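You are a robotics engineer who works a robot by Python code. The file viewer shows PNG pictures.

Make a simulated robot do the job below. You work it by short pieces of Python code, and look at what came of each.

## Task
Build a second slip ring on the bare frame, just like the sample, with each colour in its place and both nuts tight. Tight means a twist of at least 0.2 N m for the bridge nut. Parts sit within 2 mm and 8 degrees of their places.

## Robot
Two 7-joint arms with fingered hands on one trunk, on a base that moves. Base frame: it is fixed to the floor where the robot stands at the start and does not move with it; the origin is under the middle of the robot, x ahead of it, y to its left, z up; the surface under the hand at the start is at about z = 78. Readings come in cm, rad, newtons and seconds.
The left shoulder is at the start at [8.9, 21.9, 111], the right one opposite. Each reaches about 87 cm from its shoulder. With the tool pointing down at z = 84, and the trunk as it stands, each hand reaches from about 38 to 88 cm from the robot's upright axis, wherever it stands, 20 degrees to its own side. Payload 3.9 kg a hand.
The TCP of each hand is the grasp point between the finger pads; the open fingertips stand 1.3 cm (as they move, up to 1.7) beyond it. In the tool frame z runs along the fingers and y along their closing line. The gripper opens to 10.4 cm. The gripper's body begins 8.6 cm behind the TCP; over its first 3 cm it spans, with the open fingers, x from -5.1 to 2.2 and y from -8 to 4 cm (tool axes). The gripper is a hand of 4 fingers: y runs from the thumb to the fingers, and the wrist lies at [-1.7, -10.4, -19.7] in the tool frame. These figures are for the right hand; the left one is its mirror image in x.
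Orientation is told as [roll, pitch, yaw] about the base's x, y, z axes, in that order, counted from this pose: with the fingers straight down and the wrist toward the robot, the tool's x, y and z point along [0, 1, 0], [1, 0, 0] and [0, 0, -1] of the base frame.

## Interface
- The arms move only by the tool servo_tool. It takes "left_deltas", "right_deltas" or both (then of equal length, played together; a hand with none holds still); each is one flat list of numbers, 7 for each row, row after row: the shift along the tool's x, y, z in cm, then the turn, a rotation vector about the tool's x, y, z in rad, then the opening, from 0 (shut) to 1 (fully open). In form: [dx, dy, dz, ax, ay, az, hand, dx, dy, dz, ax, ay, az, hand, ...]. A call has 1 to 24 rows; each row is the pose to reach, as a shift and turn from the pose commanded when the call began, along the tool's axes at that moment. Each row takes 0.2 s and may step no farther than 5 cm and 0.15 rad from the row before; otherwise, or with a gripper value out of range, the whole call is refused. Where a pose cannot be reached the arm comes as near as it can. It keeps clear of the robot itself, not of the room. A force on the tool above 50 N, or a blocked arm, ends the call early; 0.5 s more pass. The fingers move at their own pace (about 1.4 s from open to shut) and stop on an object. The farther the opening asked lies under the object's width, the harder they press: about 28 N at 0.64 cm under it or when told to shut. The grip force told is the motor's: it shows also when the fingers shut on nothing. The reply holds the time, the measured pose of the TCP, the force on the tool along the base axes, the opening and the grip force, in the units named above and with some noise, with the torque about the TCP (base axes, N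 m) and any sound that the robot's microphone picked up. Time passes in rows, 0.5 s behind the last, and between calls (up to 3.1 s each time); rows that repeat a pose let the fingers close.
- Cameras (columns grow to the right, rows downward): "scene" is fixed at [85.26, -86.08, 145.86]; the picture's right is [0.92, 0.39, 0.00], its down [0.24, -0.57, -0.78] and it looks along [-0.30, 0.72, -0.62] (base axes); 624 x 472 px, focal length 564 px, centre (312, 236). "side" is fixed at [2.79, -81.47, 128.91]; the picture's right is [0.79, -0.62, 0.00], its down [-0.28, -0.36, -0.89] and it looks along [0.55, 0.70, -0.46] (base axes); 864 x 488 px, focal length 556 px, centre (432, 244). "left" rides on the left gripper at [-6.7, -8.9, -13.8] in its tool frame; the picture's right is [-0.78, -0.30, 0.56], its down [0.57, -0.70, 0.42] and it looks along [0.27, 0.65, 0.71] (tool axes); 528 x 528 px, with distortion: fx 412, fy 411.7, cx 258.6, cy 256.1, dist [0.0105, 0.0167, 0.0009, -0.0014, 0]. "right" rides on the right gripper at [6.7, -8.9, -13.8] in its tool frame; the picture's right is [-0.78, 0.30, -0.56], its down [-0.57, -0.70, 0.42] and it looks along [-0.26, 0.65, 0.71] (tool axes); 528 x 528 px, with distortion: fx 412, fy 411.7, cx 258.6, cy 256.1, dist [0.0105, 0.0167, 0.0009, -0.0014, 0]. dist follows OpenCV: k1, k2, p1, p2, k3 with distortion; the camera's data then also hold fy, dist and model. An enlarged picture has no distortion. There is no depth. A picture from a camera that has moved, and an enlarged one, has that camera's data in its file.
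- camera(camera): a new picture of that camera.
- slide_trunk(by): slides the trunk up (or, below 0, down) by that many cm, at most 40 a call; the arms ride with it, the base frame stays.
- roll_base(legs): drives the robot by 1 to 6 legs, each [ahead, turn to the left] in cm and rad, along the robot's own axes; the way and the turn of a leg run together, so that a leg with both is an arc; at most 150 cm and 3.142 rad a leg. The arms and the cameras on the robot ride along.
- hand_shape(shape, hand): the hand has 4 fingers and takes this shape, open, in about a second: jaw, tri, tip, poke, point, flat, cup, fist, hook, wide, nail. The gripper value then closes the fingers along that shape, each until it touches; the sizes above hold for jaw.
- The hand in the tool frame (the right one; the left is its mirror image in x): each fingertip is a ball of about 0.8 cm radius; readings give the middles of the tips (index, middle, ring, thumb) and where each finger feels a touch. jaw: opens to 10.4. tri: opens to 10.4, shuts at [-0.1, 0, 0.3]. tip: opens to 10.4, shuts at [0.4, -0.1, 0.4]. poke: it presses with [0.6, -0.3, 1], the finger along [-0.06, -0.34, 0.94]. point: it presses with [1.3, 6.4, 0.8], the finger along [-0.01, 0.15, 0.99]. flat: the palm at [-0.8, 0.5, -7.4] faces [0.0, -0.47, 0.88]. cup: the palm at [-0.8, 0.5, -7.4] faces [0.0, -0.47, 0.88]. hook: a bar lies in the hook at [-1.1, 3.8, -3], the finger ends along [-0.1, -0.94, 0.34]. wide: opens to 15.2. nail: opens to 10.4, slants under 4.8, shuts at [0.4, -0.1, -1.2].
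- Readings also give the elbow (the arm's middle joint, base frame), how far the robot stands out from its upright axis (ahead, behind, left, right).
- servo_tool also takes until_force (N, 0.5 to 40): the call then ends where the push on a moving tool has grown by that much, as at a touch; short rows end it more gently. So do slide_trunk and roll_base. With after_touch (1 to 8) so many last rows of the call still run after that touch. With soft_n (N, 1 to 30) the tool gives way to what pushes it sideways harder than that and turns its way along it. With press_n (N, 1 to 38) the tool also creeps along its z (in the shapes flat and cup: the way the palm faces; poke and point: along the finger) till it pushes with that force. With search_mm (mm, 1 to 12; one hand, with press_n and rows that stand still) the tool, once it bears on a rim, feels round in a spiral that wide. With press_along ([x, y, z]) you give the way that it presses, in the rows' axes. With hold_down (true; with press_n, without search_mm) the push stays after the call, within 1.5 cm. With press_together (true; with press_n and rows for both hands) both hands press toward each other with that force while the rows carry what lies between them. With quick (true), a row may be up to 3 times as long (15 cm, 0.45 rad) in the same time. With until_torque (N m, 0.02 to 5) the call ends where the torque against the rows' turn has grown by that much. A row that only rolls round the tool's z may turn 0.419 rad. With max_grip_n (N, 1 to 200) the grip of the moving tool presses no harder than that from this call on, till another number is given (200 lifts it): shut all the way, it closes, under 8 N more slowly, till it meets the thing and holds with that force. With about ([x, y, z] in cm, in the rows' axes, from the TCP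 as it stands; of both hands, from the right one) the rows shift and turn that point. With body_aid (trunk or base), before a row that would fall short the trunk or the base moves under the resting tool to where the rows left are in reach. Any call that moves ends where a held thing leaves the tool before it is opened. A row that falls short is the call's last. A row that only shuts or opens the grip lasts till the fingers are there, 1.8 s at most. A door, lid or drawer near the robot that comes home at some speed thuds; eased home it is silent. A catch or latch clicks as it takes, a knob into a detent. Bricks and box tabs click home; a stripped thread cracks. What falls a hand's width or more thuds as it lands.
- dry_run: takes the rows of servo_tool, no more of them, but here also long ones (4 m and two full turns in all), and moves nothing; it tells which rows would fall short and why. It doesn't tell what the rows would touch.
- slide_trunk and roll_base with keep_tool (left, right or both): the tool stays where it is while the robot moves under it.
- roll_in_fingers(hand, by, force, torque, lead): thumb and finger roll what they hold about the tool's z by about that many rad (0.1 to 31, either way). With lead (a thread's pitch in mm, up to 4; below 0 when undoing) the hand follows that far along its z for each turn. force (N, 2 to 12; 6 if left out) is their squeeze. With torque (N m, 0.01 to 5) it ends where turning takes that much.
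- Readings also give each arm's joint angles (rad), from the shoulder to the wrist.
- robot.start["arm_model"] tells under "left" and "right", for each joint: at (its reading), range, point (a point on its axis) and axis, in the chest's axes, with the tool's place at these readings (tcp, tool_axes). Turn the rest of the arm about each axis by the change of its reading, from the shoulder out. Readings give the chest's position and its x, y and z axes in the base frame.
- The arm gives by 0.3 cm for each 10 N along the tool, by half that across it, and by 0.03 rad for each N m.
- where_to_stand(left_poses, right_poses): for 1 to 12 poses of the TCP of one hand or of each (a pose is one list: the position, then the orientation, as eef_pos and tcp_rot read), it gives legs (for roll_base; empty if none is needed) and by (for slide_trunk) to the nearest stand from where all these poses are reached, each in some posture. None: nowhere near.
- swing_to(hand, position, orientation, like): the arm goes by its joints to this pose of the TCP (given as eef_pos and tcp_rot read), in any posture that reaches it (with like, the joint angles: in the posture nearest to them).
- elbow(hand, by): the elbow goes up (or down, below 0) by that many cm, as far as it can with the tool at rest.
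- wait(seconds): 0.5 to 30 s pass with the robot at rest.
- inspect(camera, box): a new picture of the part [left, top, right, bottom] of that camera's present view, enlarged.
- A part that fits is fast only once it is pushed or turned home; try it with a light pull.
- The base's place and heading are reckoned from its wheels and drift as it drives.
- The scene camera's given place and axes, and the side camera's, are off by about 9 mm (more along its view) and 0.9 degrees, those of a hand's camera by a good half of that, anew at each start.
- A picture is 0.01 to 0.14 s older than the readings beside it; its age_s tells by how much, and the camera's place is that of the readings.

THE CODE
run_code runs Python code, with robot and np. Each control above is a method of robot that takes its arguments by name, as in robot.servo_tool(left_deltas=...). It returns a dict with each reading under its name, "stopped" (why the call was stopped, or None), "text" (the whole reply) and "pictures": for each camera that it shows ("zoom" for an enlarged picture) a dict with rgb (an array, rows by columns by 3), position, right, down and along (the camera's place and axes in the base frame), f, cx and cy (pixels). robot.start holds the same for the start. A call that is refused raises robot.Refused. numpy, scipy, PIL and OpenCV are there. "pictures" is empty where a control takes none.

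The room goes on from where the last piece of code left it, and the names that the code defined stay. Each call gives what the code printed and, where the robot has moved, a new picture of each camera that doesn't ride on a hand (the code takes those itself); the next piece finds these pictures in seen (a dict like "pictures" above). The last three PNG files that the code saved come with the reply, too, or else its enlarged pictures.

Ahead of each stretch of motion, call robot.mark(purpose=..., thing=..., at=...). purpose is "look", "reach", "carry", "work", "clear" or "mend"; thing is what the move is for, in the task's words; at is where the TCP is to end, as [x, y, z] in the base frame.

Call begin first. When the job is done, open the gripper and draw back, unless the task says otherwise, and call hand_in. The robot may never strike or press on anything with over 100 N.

Request:
begin()

```text
The code runs in /workdir/runs/start0.
time: 0.0
left_eef_pos: [52.77, 5.37, 109.23]
left_tcp_rot: [0.001, -0.001, 0.0]
left_contact_force: [-0.2, -0.5, 0.0]
left_wrist_torque: [0.03, -0.01, 0.02]
left_opening: 10.35
left_gripper_force: 0.0
left_shape: jaw
left_fingertips: [[-1.26, 5.93, 0.28], [1.12, 6.01, 0.4], [3.57, 6.07, 0.01], [-0.04, -5.99, 0.11]]
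left_joint angles: [1.216, 0.724, -0.611, 2.119, 0.969, -2.011, 1.229]
left_elbow: [35.26, 33.9, 106.97]
right_eef_pos: [41.79, -41.28, 115.26]
right_tcp_rot: [0.0, 0.001, -0.001]
right_contact_force: [-0.5, -0.8, 0.0]
right_wrist_torque: [0.01, 0.02, -0.01]
right_opening: 10.36
right_gripper_force: 0.0
right_shape: jaw
right_fingertips: [[1.21, 5.96, 0.36], [-1.1, 5.98, 0.44], [-3.49, 5.94, -0.05], [-0.08, -5.94, 0.12]]
right_joint angles: [0.251, 1.335, 0.7, 2.162, 1.508, -1.943, 0.513]
right_elbow: [12.87, -50.75, 105.62]
trunk travel left (down, up): [-55.0, 39.0]
robot x, y, heading: [-0.13, 0.18, -0.005]
stands out: [60.5, 23.5, 41.3, 57.9]
chest position: [0.03, 0.0, 109.74]
chest axes: [[1.0, 0.0, -0.0002], [0.0, 1.0, 0.0001], [0.0002, -0.0001, 1.0]]
at 0 s; pictures: scene, side
```

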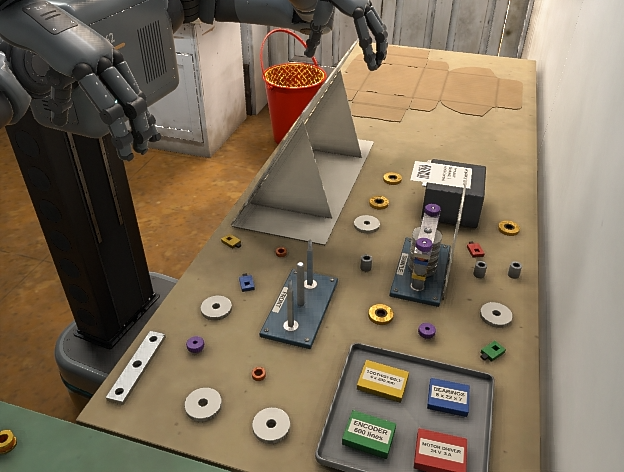

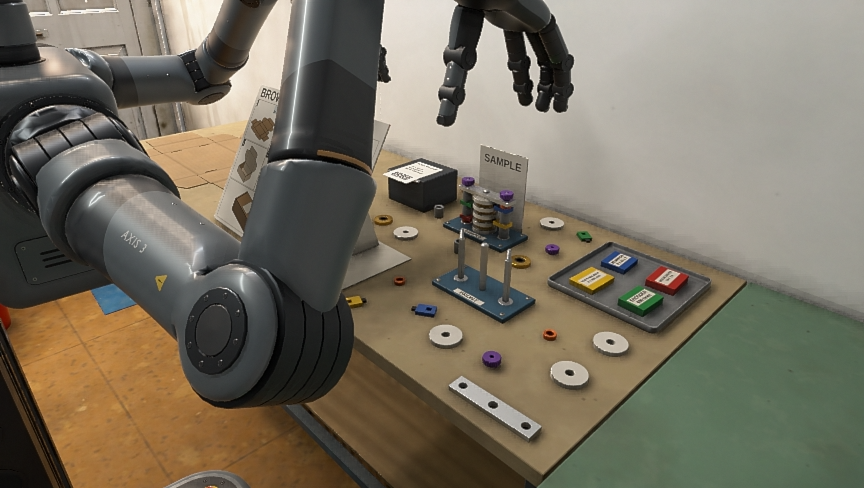

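```python
import numpy as np, cv2
from PIL import Image
print(robot.start.keys())
print(robot.start['arm_model'])
def sv(p,name):
    Image.fromarray(p['rgb']).save(name)
r=robot.inspect(camera='side',box=[430,140,550,260]); sv(r['pictures']['zoom'],'a.png'); Zs1=r['pictures']['zoom']
print(r['text']); print({k:v for k,v in Zs1.items() if k!='rgb'}, Zs1['rgb'].shape)
r=robot.inspect(camera='scene',box=[375,195,485,315]); sv(r['pictures']['zoom'],'b.png'); Zc1=r['pictures']['zoom']
r=robot.inspect(camera='side',box=[420,215,550,330]); sv(r['pictures']['zoom'],'c.png'); Zs2=r['pictures']['zoom']
```

```text
dict_keys(['stopped', 'text', 'time', 'left_eef_pos', 'left_tcp_rot', 'left_contact_force', 'left_wrist_torque', 'left_opening', 'left_gripper_force', 'left_shape', 'left_fingertips', 'left_joint angles', 'left_elbow', 'right_eef_pos', 'right_tcp_rot', 'right_contact_force', 'right_wrist_torque', 'right_opening', 'right_gripper_force', 'right_shape', 'right_fingertips', 'right_joint angles', 'right_elbow', 'trunk travel left (down, up)', 'robot x, y, heading', 'stands out', 'chest position', 'chest axes', 'pictures', 'arm_model'])
{'left': {'at': [1.21597, 0.72449, -0.61034, 2.11935, 0.96953, -2.0101, 1.22924], 'range': [[-1.15192, 2.96706], [-0.40143, 2.56563], [-2.56563, 2.56563], [0.03491, 2.51327], [-2.86234, 2.86234], [-2.00713, 2.00713], [-3.00197, 3.00197]], 'point': [[6.98, 15.37, 0.01], [8.91, 21.92, 1.29], [16.32, 26.15, -0.28], [35.13, 33.91, -2.45], [37.93, 24.76, 3.57], [42.25, 7.06, 19.16], [45.56, 7.06, 14.77]], 'axis': [[0.0, -0.9554, -0.2954], [0.3473, -0.277, 0.8959], [-0.8545, -0.487, 0.1807], [0.1174, -0.52, -0.8461], [0.0138, 0.8527, -0.5221], [-0.7524, -0.3351, -0.5671], [-0.6019, 0.0, 0.7985]], 'slides': [False, False, False, False, False, False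, False], 'tcp': [52.69, 5.38, -0.49], 'tool_axes': [[-0.0001, 1.0, -0.0001], [1.0, 0.0001, 0.0002], [0.0002, -0.0001, -1.0]]}, 'right': {'at': [0.25115, 1.33448, 0.69988, 2.16246, 1.50796, -1.94238, 0.51243], 'range': [[-1.15192, 2.96706], [-0.40143, 2.56563], [-2.56563, 2.56563], [0.03491, 2.51327], [-2.86234, 2.86234], [-2.00713, 2.00713], [-3.00197, 3.00197]], 'point': [[6.98, -15.34, 0.01], [7.49, -22.27, 0.07], [8.59, -30.67, -1.82], [12.96, -50.55, -3.89], [18.97, -48.12, 5.38], [31.34, -42.9, 25.24], [34.65, -42.9, 20.85]], 'axis': [[0.0, -0.9553, 0.2956], [-0.9686, -0.0735, -0.2376], [0.127, -0.9675, -0.2186], [-0.7874, -0.2324, 0.571], [0.4299, 0.4569, 0.7788], [0.3915, -0.8715, 0.2952], [0.602, -0.0001, -0.7985]], 'slides': [False, False, False, False, False, False, False], 'tcp': [41.79, -41.22, 5.59], 'tool_axes': [[0.0, 1.0, -0.0001], [1.0, 0.0, 0.0002], [0.0002, -0.0001, -1.0]]}}
4.07 times; it has an f, cx and cy of its own
{'position': array([  2.79, -81.47, 128.91]), 'right': array([ 0.787, -0.617,  0.   ]), 'down': array([-0.2829, -0.3609, -0.8886]), 'along': array([ 0.5482,  0.6994, -0.4586]), 'f': 2262.0, 'cx': 196.1, 'cy': 422.9, 'age_s': 0.072} (488, 864, 3)
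at 0 s; pictures: a.png, b.png, c.png
```

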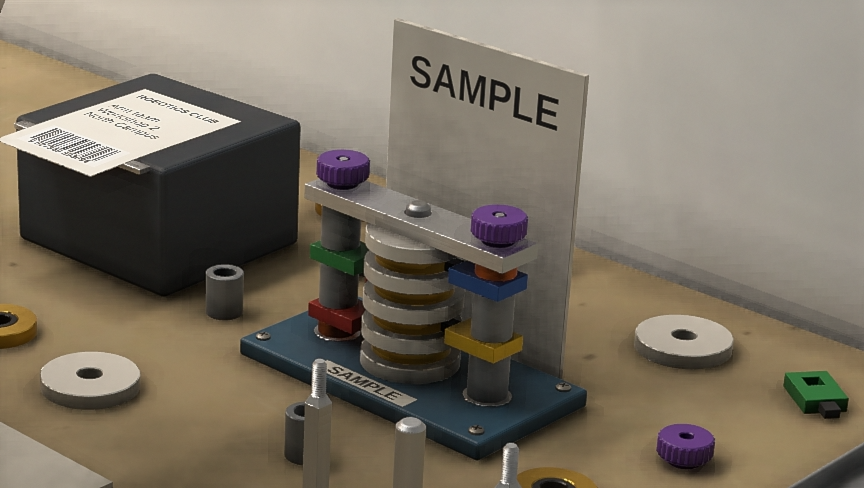

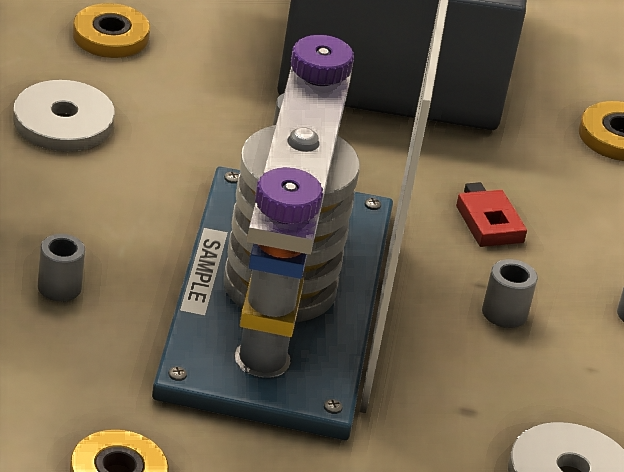

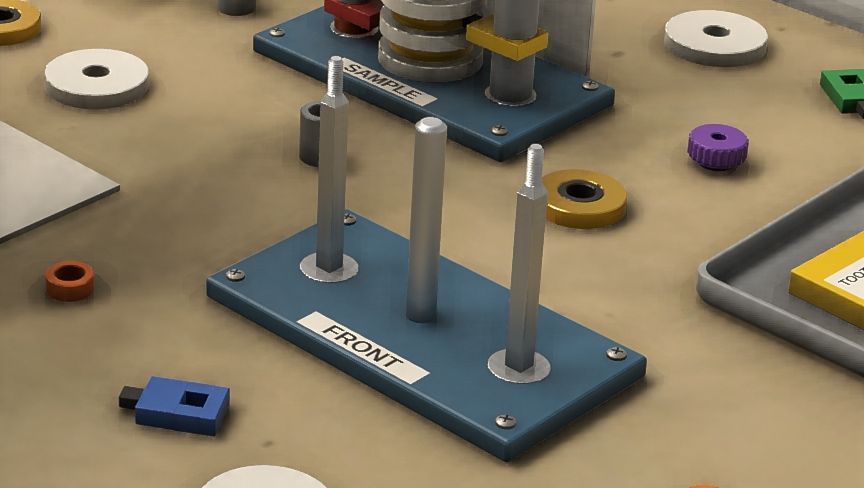

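```python
r=robot.inspect(camera='side',box=[455,170,535,250]); sv(r['pictures']['zoom'],'a.png'); Zs3=r['pictures']['zoom']
print(r['text'])
r=robot.inspect(camera='scene',box=[385,200,463,300]); sv(r['pictures']['zoom'],'b.png'); Zc3=r['pictures']['zoom']
r=robot.inspect(camera='scene',box=[250,230,350,350]); sv(r['pictures']['zoom'],'c.png'); Zc4=r['pictures']['zoom']
```

```text
6.10 times; it has an f, cx and cy of its own
at 0 s; pictures: a.png, b.png, c.png
```

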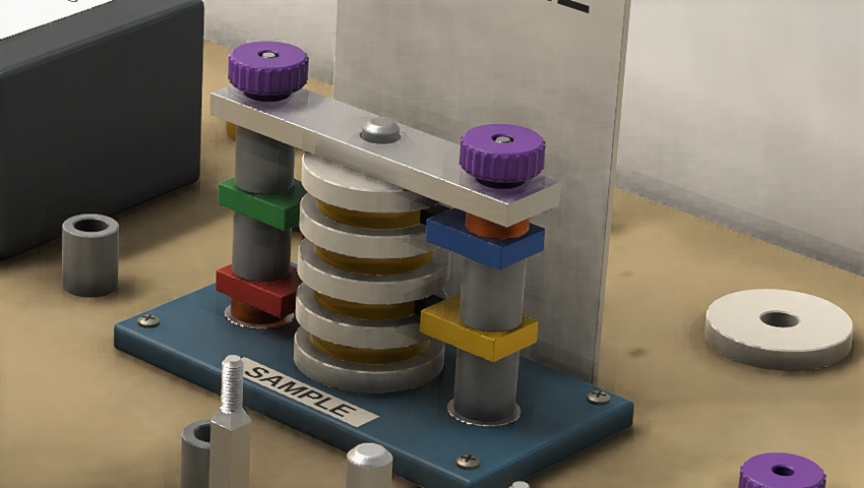

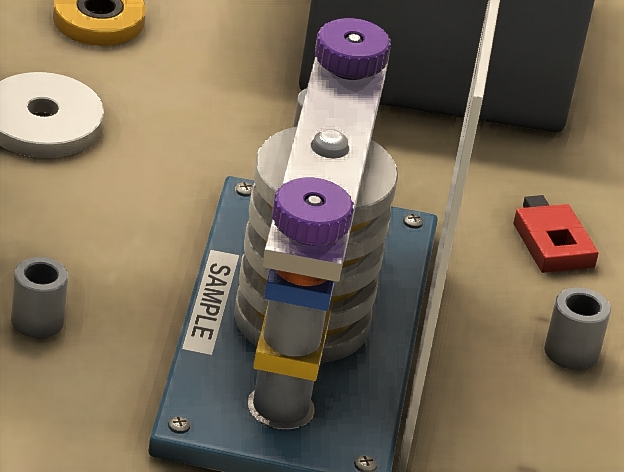

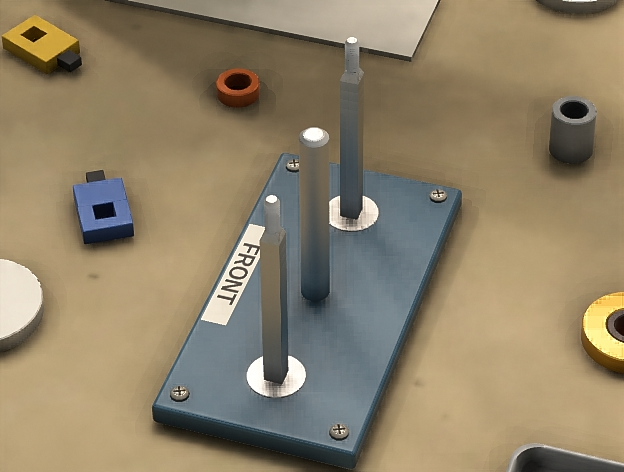

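```python
def zoom(cam,box,name=None):
    r=robot.inspect(camera=cam,box=box); p=r['pictures']['zoom']
    if name: sv(p,name)
    return p
Zc5=zoom('scene',[90,290,310,456],'a.png')
Zc6=zoom('scene',[330,160,550,326],'b.png')
Zc7=zoom('scene',[350,280,540,424],'c.png')
```

```text
at 0 s; pictures: a.png, b.png, c.png
```

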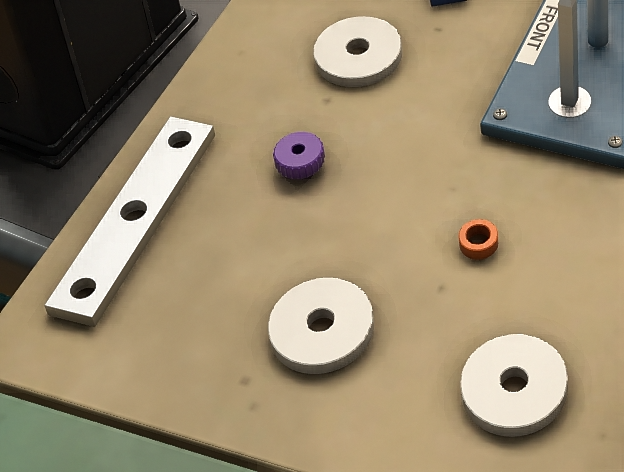

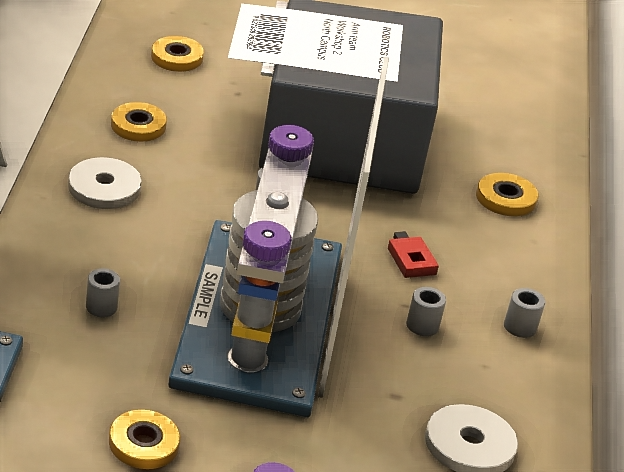

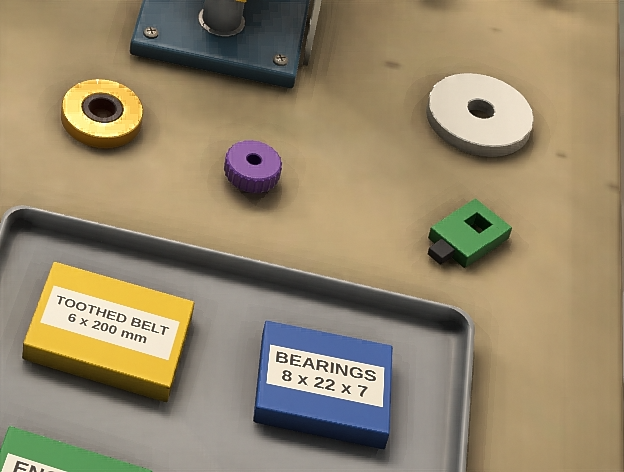

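```python
Zs5=zoom('side',[410,310,650,446],'a.png')
Zs6=zoom('side',[335,190,545,330],'b.png')
Zs7=zoom('side',[480,195,640,285],'c.png')
```

```text
at 0 s; pictures: a.png, b.png, c.png
```

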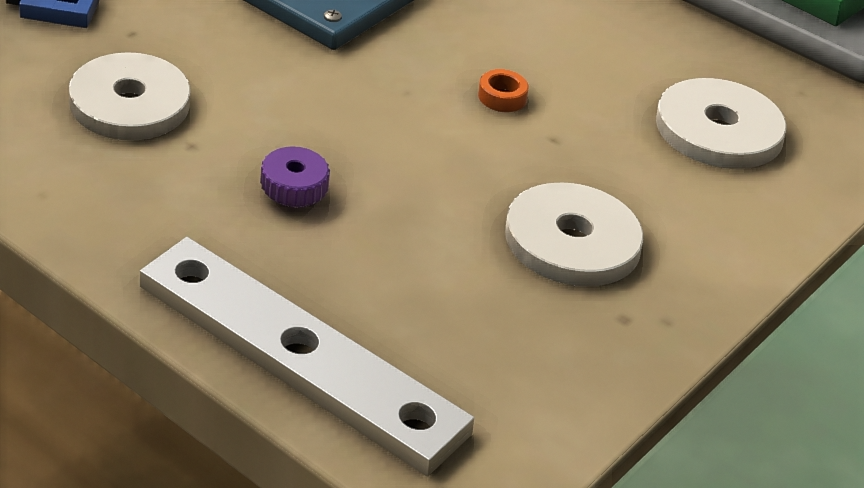

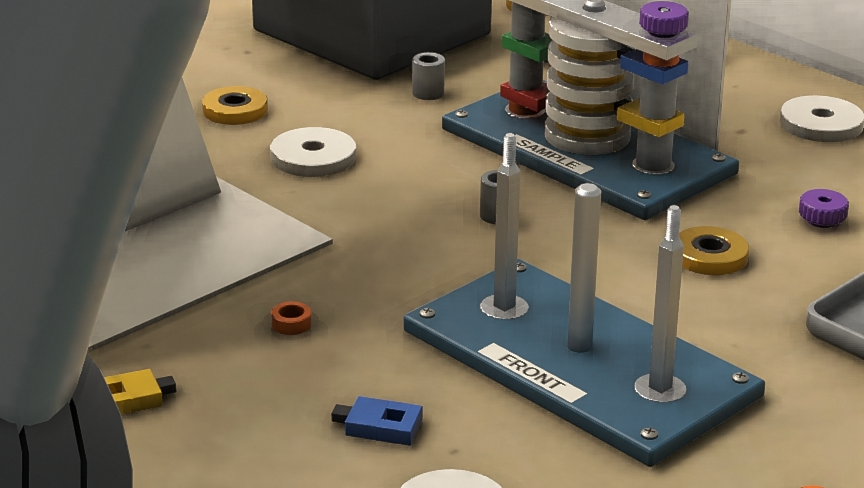

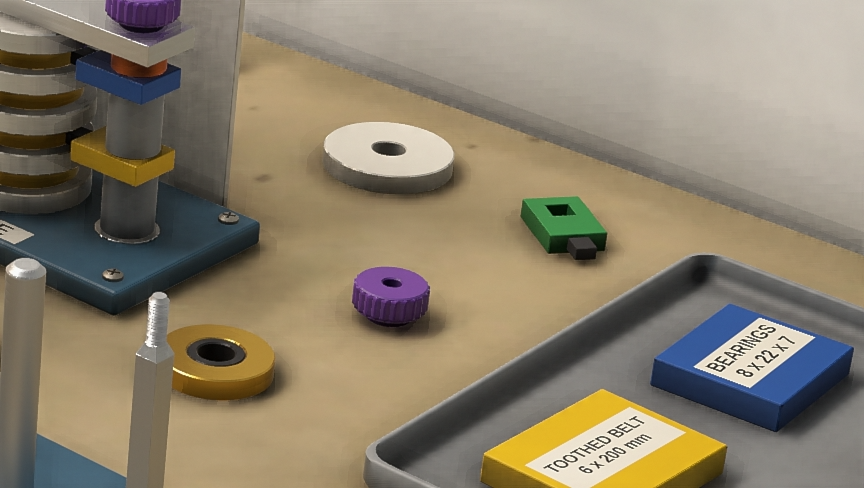

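```python
from scipy.spatial.transform import Rotation as Rot
from scipy.optimize import least_squares
def camR(p): return np.array([p['right'],p['down'],p['along']],float).T
def nrm(p,uv): return np.array([(uv[0]-p['cx'])/p['f'],(uv[1]-p['cy'])/p['f']])
obs={}
def add(cam,p,d):
    for k,uv in d.items(): obs.setdefault(k,{}).setdefault(cam,[]).append(nrm(p,uv))
add('scene',Zc5,dict(wA=(358,46),p1=(298,149),o2=(479,234),wB=(320,320),wC=(514,378),bh1=(179,139),bh2=(133,210),bh3=(83,288),bc1=(171,117),bc2=(215,125),bc3=(94,318),bc4=(46,306)))
add('side',Zs5,dict(wA=(129,88),p1=(296,166),o2=(504,82),wB=(574,224),wC=(722,114),bh1=(191,271),bh2=(299,340),bh3=(417,415),bc1=(140,273),bc2=(187,237),bc3=(473,419),bc4=(429,461)))
add('scene',Zc4,dict(PL=(352,40),PC=(314,134),PR=(273,199),sFL=(293,164),sBL=(438,194),sFR=(180,393),sBR=(339,430),o1=(238,79),g1=(574,108),blue=(105,210),yellow=(35,33)))
add('side',Zs2,dict(PL=(336,59),PC=(431,124),PR=(536,146),sFL=(235,273),sBL=(349,217),sFR=(506,420),sBR=(617,352),o1=(70,272),blue=(195,398),wD=(96,71),wE=(716,31),p2=(718,136),b3=(580,190)))
add('scene',Zc6,dict(b1=(178,49),b2=(139,117),wD=(105,178),b3=(145,432),b4=(508,189),wE=(472,434),g1=(103,277),g2=(427,297),g3=(526,298),red=(415,257),SL=(292,136),SR=(268,234),SC=(278,198),SFL=(225,227),SBL=(327,245),SFR=(187,369),SBR=(299,392)))
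add('side',Zs3,dict(SL=(268,55),SR=(503,140),SC=(380,124),SFL=(148,319),SFR=(468,460),SBR=(598,396),g4=(91,225),wE=(779,319)))
add('scene',Zc7,dict(b3=(102,106),p2=(255,159),wE=(481,108),green=(479,222)))
add('side',Zs7,dict(b3=(216,351),p2=(392,283),wE=(389,148),green=(560,210)))
add('side',Zs6,dict(b2=(235,99)))
C0={'scene':(np.array(Zc5['position'],float),camR(Zc5)),'side':(np.array(Zs5['position'],float),camR(Zs5))}
for c in C0:
    U,S,Vt=np.linalg.svd(C0[c][1]); C0[c]=(C0[c][0],U@Vt)
def tri(rays):
    A=np.zeros((3,3));b=np.zeros(3)
    for o,d in rays:
        d=d/np.linalg.norm(d);M=np.eye(3)-np.outer(d,d);A+=M;b+=M@o
    return np.linalg.solve(A,b)
both=[k for k in obs if len(obs[k])==2]
def cams(x):
    return {c:(C0[c][0]+x[6*i:6*i+3],Rot.from_rotvec(x[6*i+3:6*i+6]).as_matrix()@C0[c][1]) for i,c in enumerate(['scene','side'])}
def pts(C):
    return {k:tri([(C[c][0],C[c][1]@np.r_[np.mean(obs[k][c],0),1]) for c in C]) for k in both}
def res(x):
    C=cams(x);P=pts(C);r=[]
    for k in both:
        for c in C:
            q=C[c][1].T@(P[k]-C[c][0]); r+=list((q[:2]/q[2]-np.mean(obs[k][c],0))*560/0.25)
    for grp in (['wA','wB','wC','wD','wE'],['sFL','sBL','sFR','sBR','SFL','SFR','SBR'],['bh1','bh2','bh3','bc1','bc2','bc3','bc4'],['p1','p2'],['o1','o2'],['b2','b3']):
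        z=np.array([P[k][2] for k in grp]); r+=list((z-z.mean())/0.04)
    for i in range(2): r+=list(x[6*i:6*i+3]/0.6)+list(x[6*i+3:6*i+6]/0.01)
    return np.array(r)
s=least_squares(res,np.zeros(12)); print(s.x.round(4),np.sqrt(np.mean(s.fun**2)))
CF=cams(s.x);P=pts(CF)
for k in P: print(k,P[k].round(2))
```

```text
[ 0.0102  0.4891 -0.6837  0.0122 -0.0027 -0.0066 -0.0101 -0.4891  0.6836
 -0.0065 -0.0012 -0.0047] 0.566999186400574
wA [ 46.13 -30.82  79.5 ]
p1 [ 47.48 -39.31  80.15]
o2 [ 58.63 -40.17  79.55]
wB [ 53.89 -47.75  79.56]
wC [ 63.94 -47.07  79.59]
bh1 [ 40.85 -40.76  79.55]
bh2 [ 41.51 -45.73  79.56]
bh3 [ 42.19 -50.68  79.55]
bc1 [ 39.43 -39.54  79.41]
bc2 [ 42.03 -39.15  79.47]
bc3 [ 43.68 -51.83  79.38]
bc4 [ 41.13 -52.2   79.43]
PL [ 58.28 -20.25  89.25]
PC [ 58.74 -25.22  88.3 ]
PR [ 59.25 -30.19  89.26]
sFL [ 54.77 -18.5   79.94]
sBL [ 61.42 -17.92  79.98]
sFR [ 56.15 -32.62  79.88]
sBR [ 62.7  -32.02  79.93]
o1 [ 49.88 -13.8   79.61]
blue [ 48.32 -24.09  79.56]
wD [61.67  0.61 79.53]
wE [ 88.62 -14.63  79.57]
p2 [ 79.19 -22.84  80.12]
b3 [ 71.38 -21.82  79.61]
b2 [61.64  8.65 79.56]
SL [74.34 -3.63 89.27]
SR [ 75.27 -13.62  89.25]
SC [74.8  -8.64 88.24]
SFL [70.8  -1.96 79.95]
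SFR [ 72.21 -16.03  79.88]
SBR [ 78.77 -15.39  79.89]
green [ 89.6  -22.12  79.54]
at 0 s; pictures: none, as the robot has not moved
```

```python
def ray(cam,p,uv): return CF[cam][0],CF[cam][1]@np.r_[nrm(p,uv),1]
def onz(r,z): o,d=r; return o+d*(z-o[2])/d[2]
def on(k,cam,z): return onz((CF[cam][0],CF[cam][1]@np.r_[np.mean(obs[k][cam],0),1]),z)
for k,z in dict(b1=79.58,b4=79.58,red=79.55,yellow=79.55,g1=81.0,g2=81.0,g3=81.0).items():
    P[k]=on(k,'scene',z); print(k,P[k].round(2))
P['g4']=on('g4','side',81.0); print(P['g4'].round(2), on('g4','side',81.0))
print('g1',tri([ray('scene',Zc4,(574,108)),ray('side',Zs2,(316,108))]))
S0=robot.start['pictures']['scene'];S1=robot.start['pictures']['side']
print('sign top',tri([ray('scene',Zc1,(428,97)),ray('side',Zs1,(586,73))]), tri([ray('scene',Zc6,(386,58)),ray('side',Zs1,(398,20))]))
print('sign bottom',onz(ray('scene',Zc1,(364,410)),78.8))
for n,a,b in [('boxFRtop',(276,84),(152,168)),('boxBRtop',(437,106),(299,121)),('boxBLtop',(441,14),(153,74))]:
    print(n,tri([ray('scene',Zc6,a),ray('side',Zs1,b)]))
print('table edge',onz(ray('scene',S0,(75,420)),78.8),onz(ray('scene',S0,(232,212)),78.8),onz(ray('scene',S0,(358,44)),78.8),'back',onz(ray('scene',S0,(538,300)),78.8),onz(ray('scene',S0,(536,60)),78.8))
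print('board base',onz(ray('scene',S0,(232,226)),78.9),onz(ray('scene',S0,(325,243)),78.9),onz(ray('scene',S0,(373,141)),78.9))
Za=zoom('scene',[180,20,420,260],'a.png'); Zb=zoom('side',[190,60,430,320],'b.png'); Zd=zoom('scene',[0,220,260,440],'c.png')
# sizes
def wid(cam,p,a,b,z): return np.linalg.norm(onz(ray(cam,p,a),z)-onz(ray(cam,p,b),z))
print('white',wid('side',Zs5,(69,88),(190,90),79.55),'hole',wid('side',Zs5,(113,88),(145,88),79.55))
print('orange',wid('side',Zs5,(479,82),(529,84),79.55),wid('side',Zs5,(488,82),(520,82),79.55))
print('nut',wid('side',Zs5,(261,166),(330,168),80.15))
print('brass',wid('scene',Zc7,(62,106),(143,108),79.6))
print('grey',wid('side',Zs3,(63,226),(119,226),81),wid('side',Zs3,(74,225),(108,225),81))
```

```text
b1 [61.66 18.7  79.58]
b4 [87.52 10.18 79.58]
red [82.89  0.27 79.55]
yellow [ 39.44 -14.34  79.55]
g1 [ 65.35 -11.24  81.  ]
g2 [84.29 -5.27 81.  ]
g3 [89.93 -2.97 81.  ]
[72.79  3.63 81.  ] [72.78714231  3.62674903 81.        ]
g1 [ 65.3701448  -11.21730704  81.10132389]
sign top [ 79.89615576 -14.08744154  95.37535083] [78.77448549 -2.44606628 95.25543759]
sign bottom [ 79.9369472  -14.01918706  78.8       ]
boxFRtop [71.16114299  7.67039606 85.77604246]
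boxBRtop [81.77666415  8.22848537 86.14002704]
boxBLtop [80.1938737  19.70720108 86.30001252]
table edge [ 39.15495619 -56.39731397  78.8       ] [35.13749601 -5.74058707 78.8       ] [26.662538   97.82578963 78.8       ] back [94.66614915 -7.98017495 78.8       ] [ 84.08920057 106.79561924  78.8       ]
board base [ 37.50152227 -10.00355216  78.9       ] [56.17727215 -7.83785546 78.9       ] [52.33962375 33.93202302 78.9       ]
white 4.99652244552229 hole 1.3228913316650395
orange 2.0588197733992137 1.332858776596796
nut 2.6580614408685914
brass 3.9799527882018295
grey 1.987980601113409 1.207770557317774
at 0 s; pictures: a.png, b.png, c.png
```

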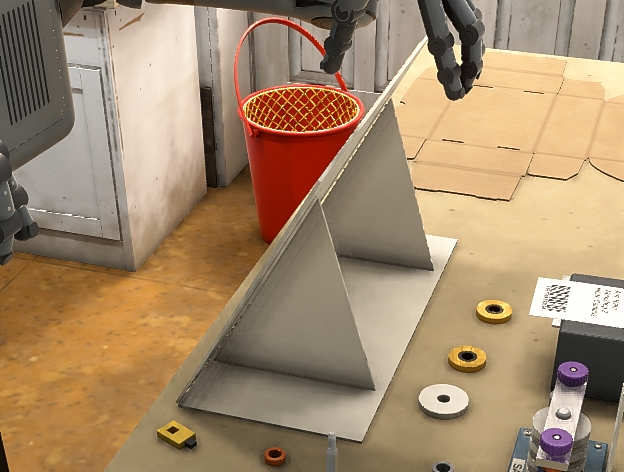

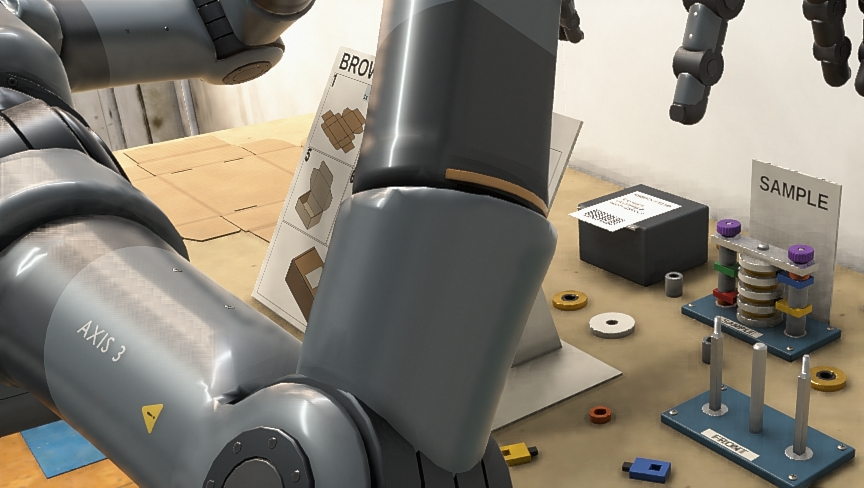

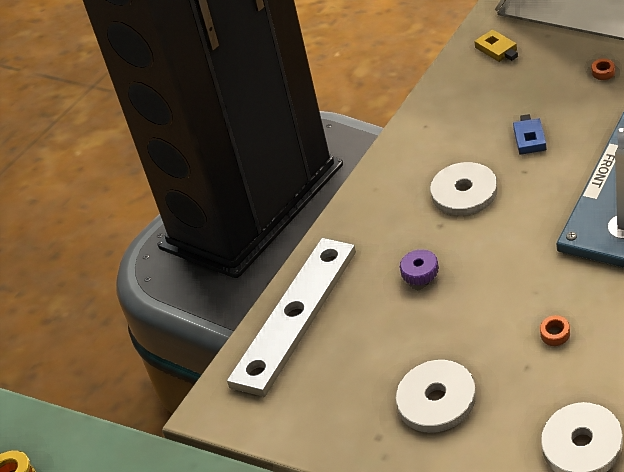

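```python
def onplane(r,p0,n): o,d=r; return o+d*np.dot(np.array(p0)-o,n)/np.dot(d,n)
e=np.array([56.18-37.5,-7.84+10.0,0]);e/=np.linalg.norm(e); n=np.array([-e[1],e[0],0])
print('near top',onplane(ray('side',Zb,(582,122)),[37.5,-10,78.9],n))
fb=onz(ray('side',Zb,(252,297)),79); print('far bottom',fb,'far top',onplane(ray('side',Zb,(341,47)),fb,n))
print('tri1 foot',onz(ray('scene',Za,(374,389)),79),onz(ray('scene',Za,(433,269)),79))
f1=onz(ray('scene',Za,(374,389)),79); print(onplane(ray('scene',Za,(319,200)),f1,n))
print('far top tri',tri([ray('side',Zb,(341,47)),ray('scene',Za,(424,42))]))
AM=robot.start['arm_model']
def fk(hand,q,chest=np.array([0.03,0,109.74]),Rc=np.eye(3)):
    m=AM[hand];R=np.eye(3);t=np.zeros(3);pts=[];axs=[]
    for i in range(7):
        p=np.array(m['point'][i]);a=np.array(m['axis'][i]);a=a/np.linalg.norm(a)
        pts.append(R@p+t);axs.append(R@a)
        Ri=Rot.from_rotvec(a*(q[i]-m['at'][i])).as_matrix()
        t=R@(p-Ri@p)+t;R=R@Ri
    T=R@np.array(m['tool_axes']).T
    return Rc@(R@np.array(m['tcp'])+t)+chest,Rc@T,np.array(pts)@Rc.T+chest,np.array(axs)@Rc.T
R0=np.array([[0,1,0],[1,0,0],[0,0,-1.]]).T
def Rof(rpy): return Rot.from_euler('xyz',rpy).as_matrix()@R0
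for h in ['left','right']:
    a=fk(h,robot.start[h+'_joint angles']);print(a[0],a[2].round(1))
print(robot.where_to_stand(right_poses=[[89.6,-22.1,80,0,0,0],[88.6,-14.6,80,0,0,0],[89.9,-3,81,0,0,0.8],[87.5,10.2,80,0,0,0.8],[39.4,-14.3,80,0,0,0.8],[41.5,-45.7,80,0,0,0]])['text'])
print(robot.dry_run(right_deltas=[16,17,25,0,0,0,1])['text'])
```

```text
near top [ 52.58371226  -8.25584483 105.01111213]
far bottom [33.61419625 32.0377428  79.        ] far top [ 48.77173933  33.79043515 104.93176733]
tri1 foot [5.44690725e+01 4.32860835e-02 7.90000000e+01] [52.25585584 25.3686106  79.        ]
[48.73280354 -0.6200084  99.13897056]
far top tri [ 47.78188981  30.58104676 104.65896744]
[ 52.72047568   5.38466255 109.22505253] [[  7.   15.4 109.8]
 [  8.9  21.9 111. ]
 [ 16.4  26.1 109.5]
 [ 35.2  33.9 107.3]
 [ 38.   24.7 113.3]
 [ 42.3   7.  128.9]
 [ 45.6   7.  124.5]]
[ 41.80966455 -41.23897198 115.33409135] [[  7.  -15.3 109.8]
 [  7.5 -22.3 109.8]
 [  8.6 -30.7 107.9]
 [ 13.  -50.6 105.9]
 [ 19.  -48.1 115.1]
 [ 31.4 -42.9 135. ]
 [ 34.7 -42.9 130.6]]
legs: [[0.0, -0.464], [16.77, 0.0], [0.0, 2.035]]
by: 0.0
every row is in reach
right fingertips at the last pose, as now bent (base frame): [[64.7, -24.0, 90.0], [64.8, -26.3, 89.9], [64.7, -28.7, 90.3], [52.8, -25.2, 90.2]]
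at 0 s; pictures: scene, side
```

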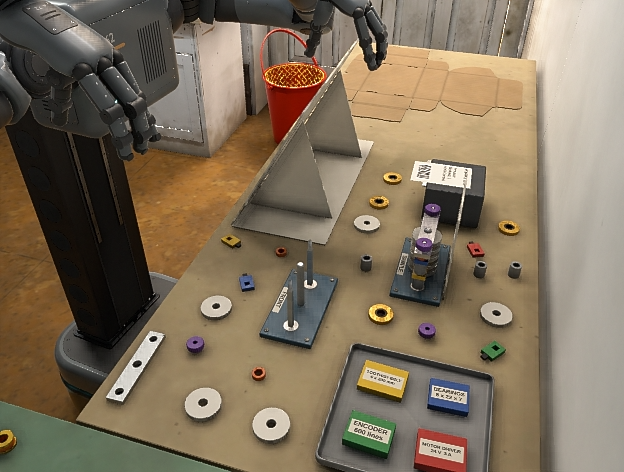

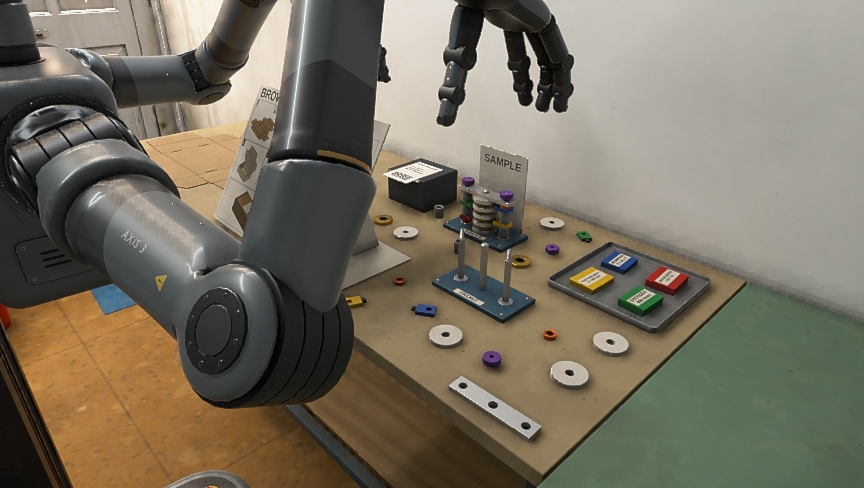

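```python
rL=robot.camera(camera='left');rR=robot.camera(camera='right')
HL0=rL['pictures']['left'];HR0=rR['pictures']['right']
print(rR['text'],rR.keys());print({k:v for k,v in HR0.items() if k!='rgb'})
Image.fromarray(HL0['rgb']).resize((1056,1056),Image.LANCZOS).save('a.png');Image.fromarray(HR0['rgb']).resize((1056,1056),Image.LANCZOS).save('b.png')
```

```text
taken dict_keys(['stopped', 'text', 'taken', 'pictures'])
{'position': array([ 32.97, -34.58, 129.22]), 'right': array([ 0.2974, -0.7756,  0.5568]), 'down': array([-0.7022, -0.5728, -0.4229]), 'along': array([ 0.6469, -0.2651, -0.7149]), 'f': 412.0, 'cx': 258.6, 'cy': 256.1, 'fy': 411.7, 'dist': array([ 0.0105,  0.0167,  0.0009, -0.0014,  0.    ]), 'model': 'radial', 'age_s': 0.051}
at 0 s; pictures: a.png, b.png
```

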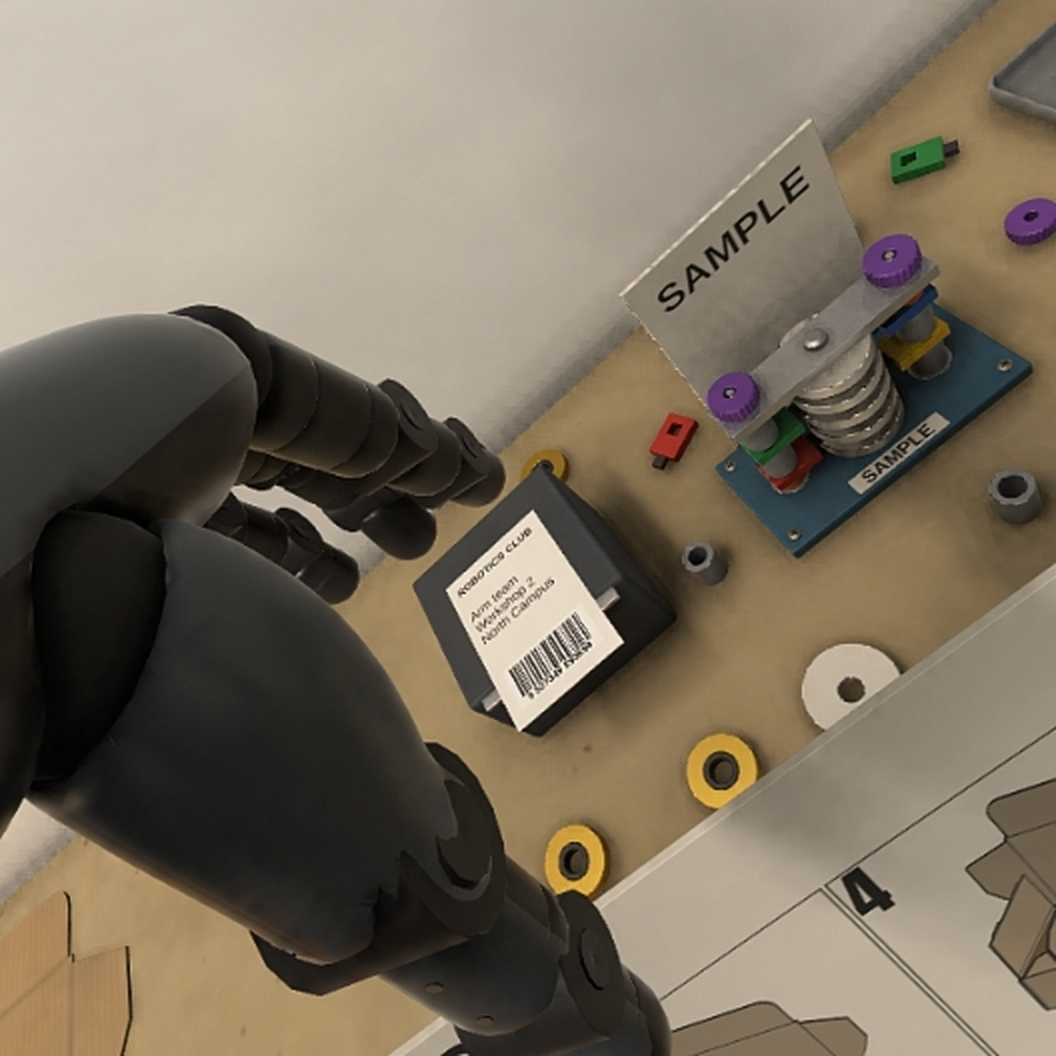

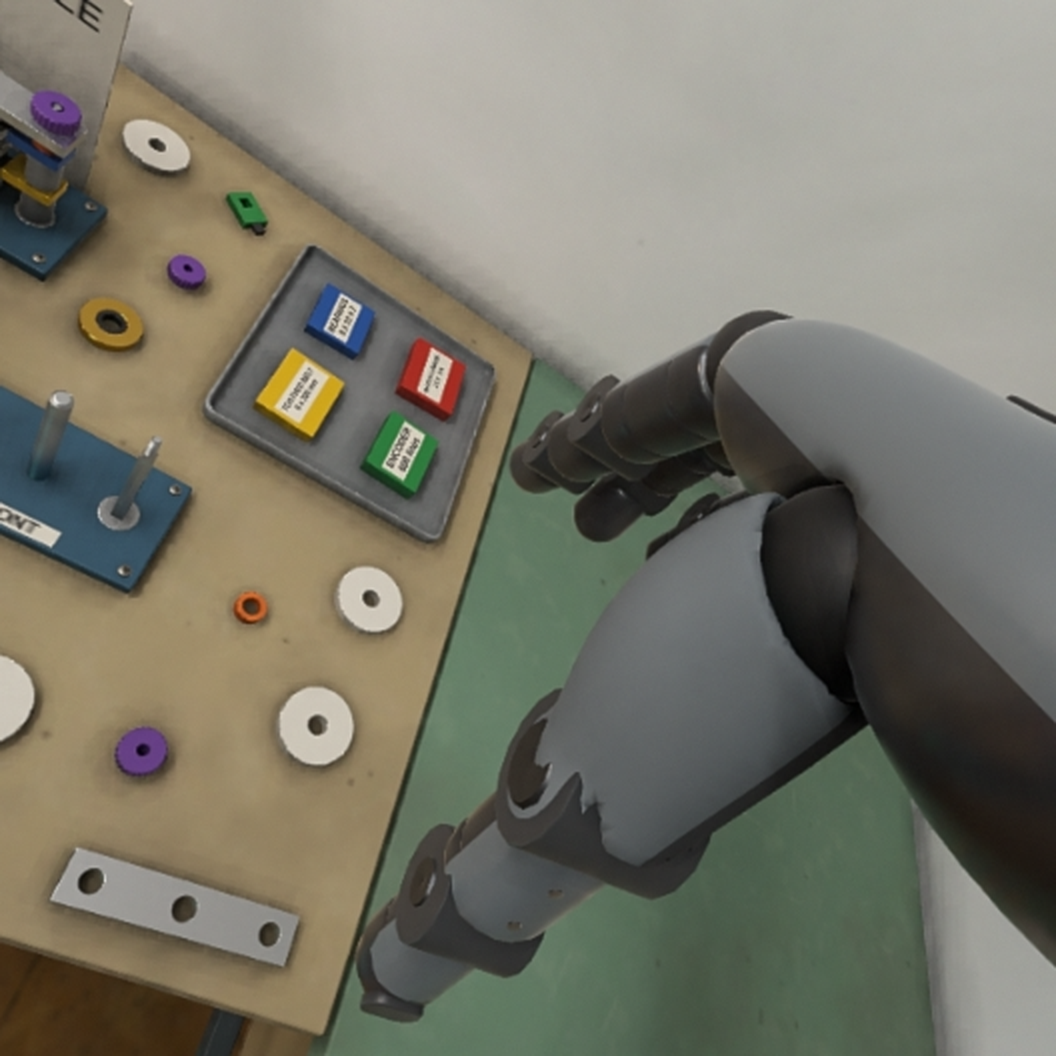

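```python
Za=zoom('scene',[0,0,240,180],'a.png'); Zb2=zoom('side',[340,0,620,160],'b.png'); Zd=zoom('side',[0,250,430,488],'c.png')
```

```text
at 0 s; pictures: a.png, b.png, c.png
```

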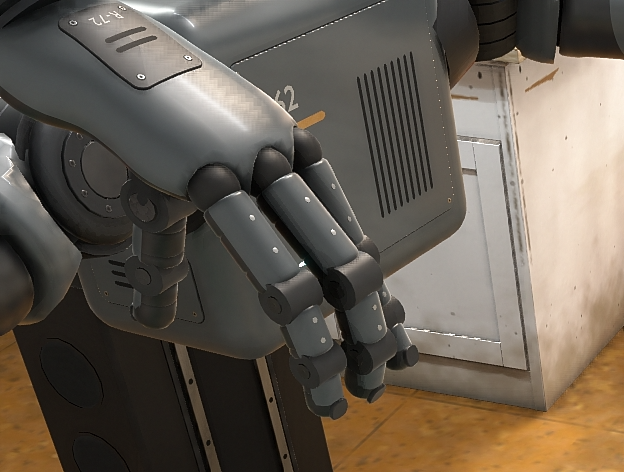

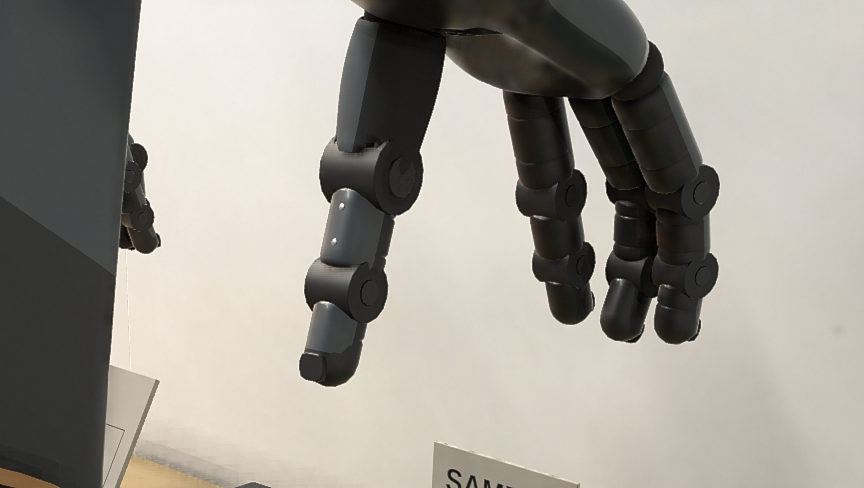

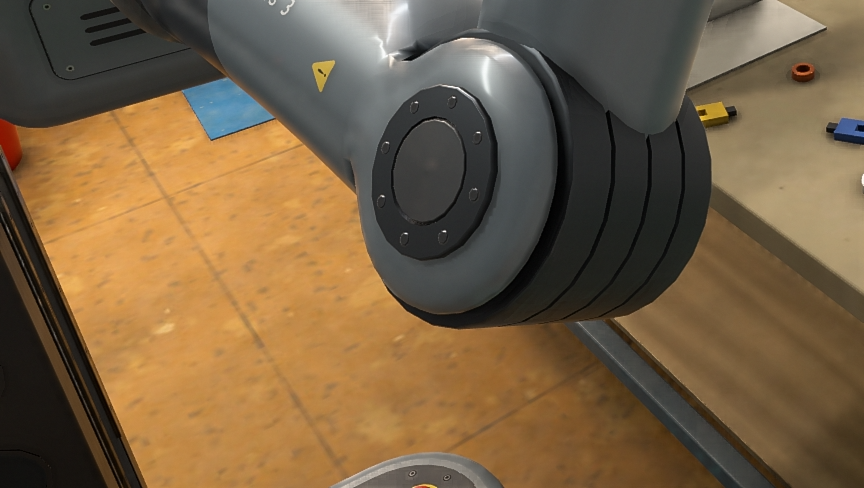

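```python
Ze=zoom('scene',[0,220,260,440])
for z in [10,15,20,25,30,35]:
    print(z,'colfoot',onz(ray('scene',Ze,(238,272)),z).round(1),onz(ray('scene',Ze,(343,160)),z).round(1),onz(ray('scene',Ze,(160,240)),z).round(1),'base edge',onz(ray('scene',Ze,(128,290)),z).round(1),onz(ray('scene',Ze,(215,345)),z).round(1),onz(ray('scene',Ze,(345,116)),z).round(1),'side',onz(ray('side',Zd,(430,455)),z).round(1),onz(ray('side',Zd,(490,478)),z).round(1),'bar',onz(ray('side',Zd,(575,330)),z).round(1),onz(ray('side',Zd,(730,480)),z).round(1))
Zr=zoom('scene',[455,230,495,260],'a.png');Zy=zoom('scene',[212,226,252,256],'b.png');Zg=zoom('scene',[472,336,512,366],'c.png')
```

```text
10 colfoot [-16.3  -1.1  10. ] [-15.8  24.4  10. ] [-30.9  -0.5  10. ] base edge [-28.6  -9.9  10. ] [-10.9 -12.8  10. ] [-21.6  33.4  10. ] side [21.4 31.9 10. ] [26.1 23.7 10. ] bar [45.9 41.  10. ] [49.8  4.7 10. ]
15 colfoot [-12.6  -4.2  15. ] [-12.1  20.3  15. ] [-26.6  -3.7  15. ] base edge [-24.4 -12.7  15. ] [ -7.4 -15.5  15. ] [-17.7  29.   15. ] side [20.6 27.1 15. ] [25.1 19.3 15. ] bar [44.1 35.9 15. ] [47.9  1.1 15. ]
20 colfoot [-8.8 -7.3 20. ] [-8.4 16.3 20. ] [-22.3  -6.8  20. ] base edge [-20.2 -15.5  20. ] [ -3.8 -18.2  20. ] [-13.7  24.6  20. ] side [19.8 22.4 20. ] [24.2 14.9 20. ] bar [42.3 30.7 20. ] [45.9 -2.6 20. ]
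25 colfoot [ -5.1 -10.5  25. ] [-4.6 12.2 25. ] [-18. -10.  25.] base edge [-15.9 -18.3  25. ] [ -0.2 -20.9  25. ] [-9.8 20.2 25. ] side [19.1 17.6 25. ] [23.2 10.4 25. ] bar [40.5 25.6 25. ] [43.9 -6.2 25. ]
30 colfoot [ -1.3 -13.6  30. ] [-0.9  8.1 30. ] [-13.7 -13.1  30. ] base edge [-11.7 -21.1  30. ] [  3.3 -23.6  30. ] [-5.8 15.8 30. ] side [18.3 12.9 30. ] [22.2  6.  30. ] bar [38.7 20.4 30. ] [42.  -9.8 30. ]
35 colfoot [  2.5 -16.7  35. ] [ 2.9  4.1 35. ] [ -9.4 -16.3  35. ] base edge [ -7.5 -23.9  35. ] [  6.9 -26.3  35. ] [-1.9 11.4 35. ] side [17.5  8.1 35. ] [21.2  1.6 35. ] bar [36.9 15.3 35. ] [ 40.  -13.4  35. ]
at 0 s; pictures: a.png, b.png, c.png
```

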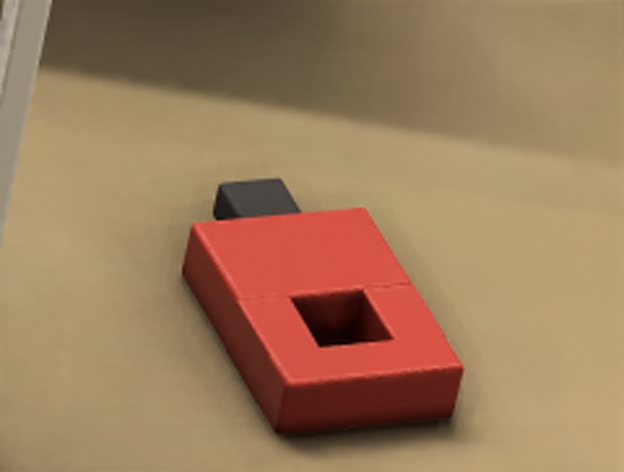

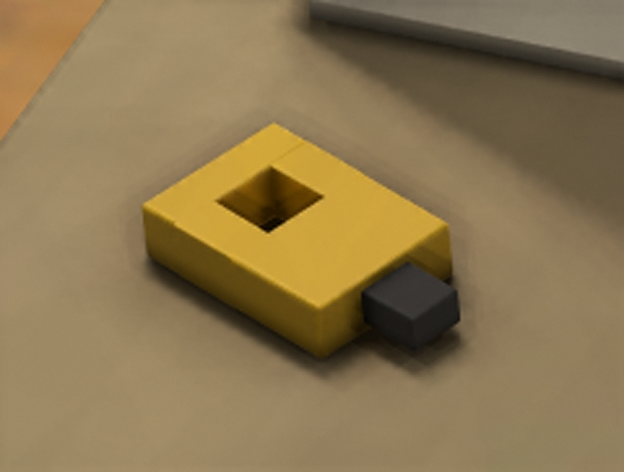

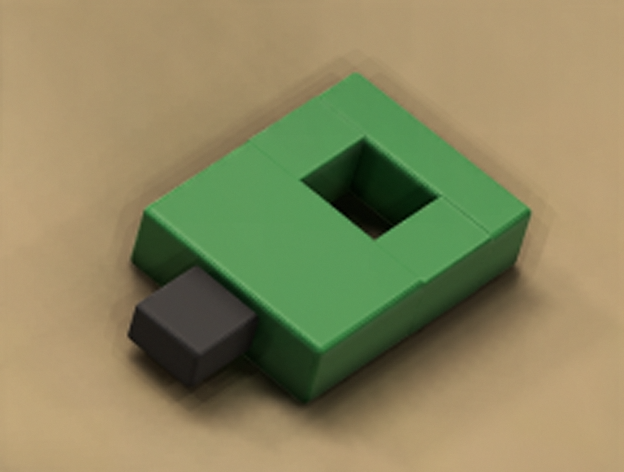

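```python
def holder(cam,p,bl,br,fr,fl,hole,brush,z=79.55):
    c=[onz(ray(cam,p,u),z) for u in (bl,br,fr,fl)];h=np.array([onz(ray(cam,p,u),z) for u in hole])
    d=(c[2]+c[3]-c[0]-c[1])/2;L=np.linalg.norm(d);d/=L
    hc=h.mean(0);b=np.array([onz(ray(cam,p,u),z-0.13) for u in brush])
    print('L',L.round(2),'W',np.linalg.norm(c[0]-c[1]).round(2),np.linalg.norm(c[2]-c[3]).round(2),'dir',np.degrees(np.arctan2(d[1],d[0])).round(1),'hole',hc.round(2),[np.linalg.norm(h[i]-h[i-1]).round(2) for i in range(4)],'back',np.dot((c[0]+c[1])/2-hc,d).round(2),'brush',np.dot(b-hc,d).round(2),np.linalg.norm(b[0]-b[1]).round(2))
holder('scene',Zr,(285,384),(463,367),(366,208),(193,224),[(290,297),(364,290),(394,340),(318,347)],[(218,184),(281,179)])
holder('scene',Zy,(144,207),(274,123),(447,225),(319,308),[(218,201),(272,166),(324,197),(269,233)],[(413,320),(457,289)])
holder('scene',Zg,(357,73),(531,211),(322,351),(145,211),[(301,180),(365,137),(441,196),(376,240)],[(137,305),(197,354)])
Zbl=zoom('scene',[227,266,267,296],'a.png');Zp=zoom('side',[445,222,525,267],'b.png');Zp2=zoom('scene',[280,232,330,292],'c.png')
```

```text
L 3.01 W 2.19 2.17 dir 120.8 hole [82.98  0.35 79.55] [np.float64(0.94), np.float64(0.92), np.float64(0.94), np.float64(0.94)] back -1.06 brush [2.8  2.79] 0.79
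L 3.02 W 2.16 2.1 dir -17.6 hole [ 39.44 -14.42  79.55] [np.float64(0.92), np.float64(0.9), np.float64(0.92), np.float64(0.91)] back -1.06 brush [2.85 2.82] 0.75
L 3.04 W 2.14 2.14 dir -122.3 hole [ 89.58 -22.16  79.55] [np.float64(0.92), np.float64(0.94), np.float64(0.92), np.float64(0.95)] back -1.05 brush [2.88 2.87] 0.74
at 0 s; pictures: a.png, b.png, c.png
```

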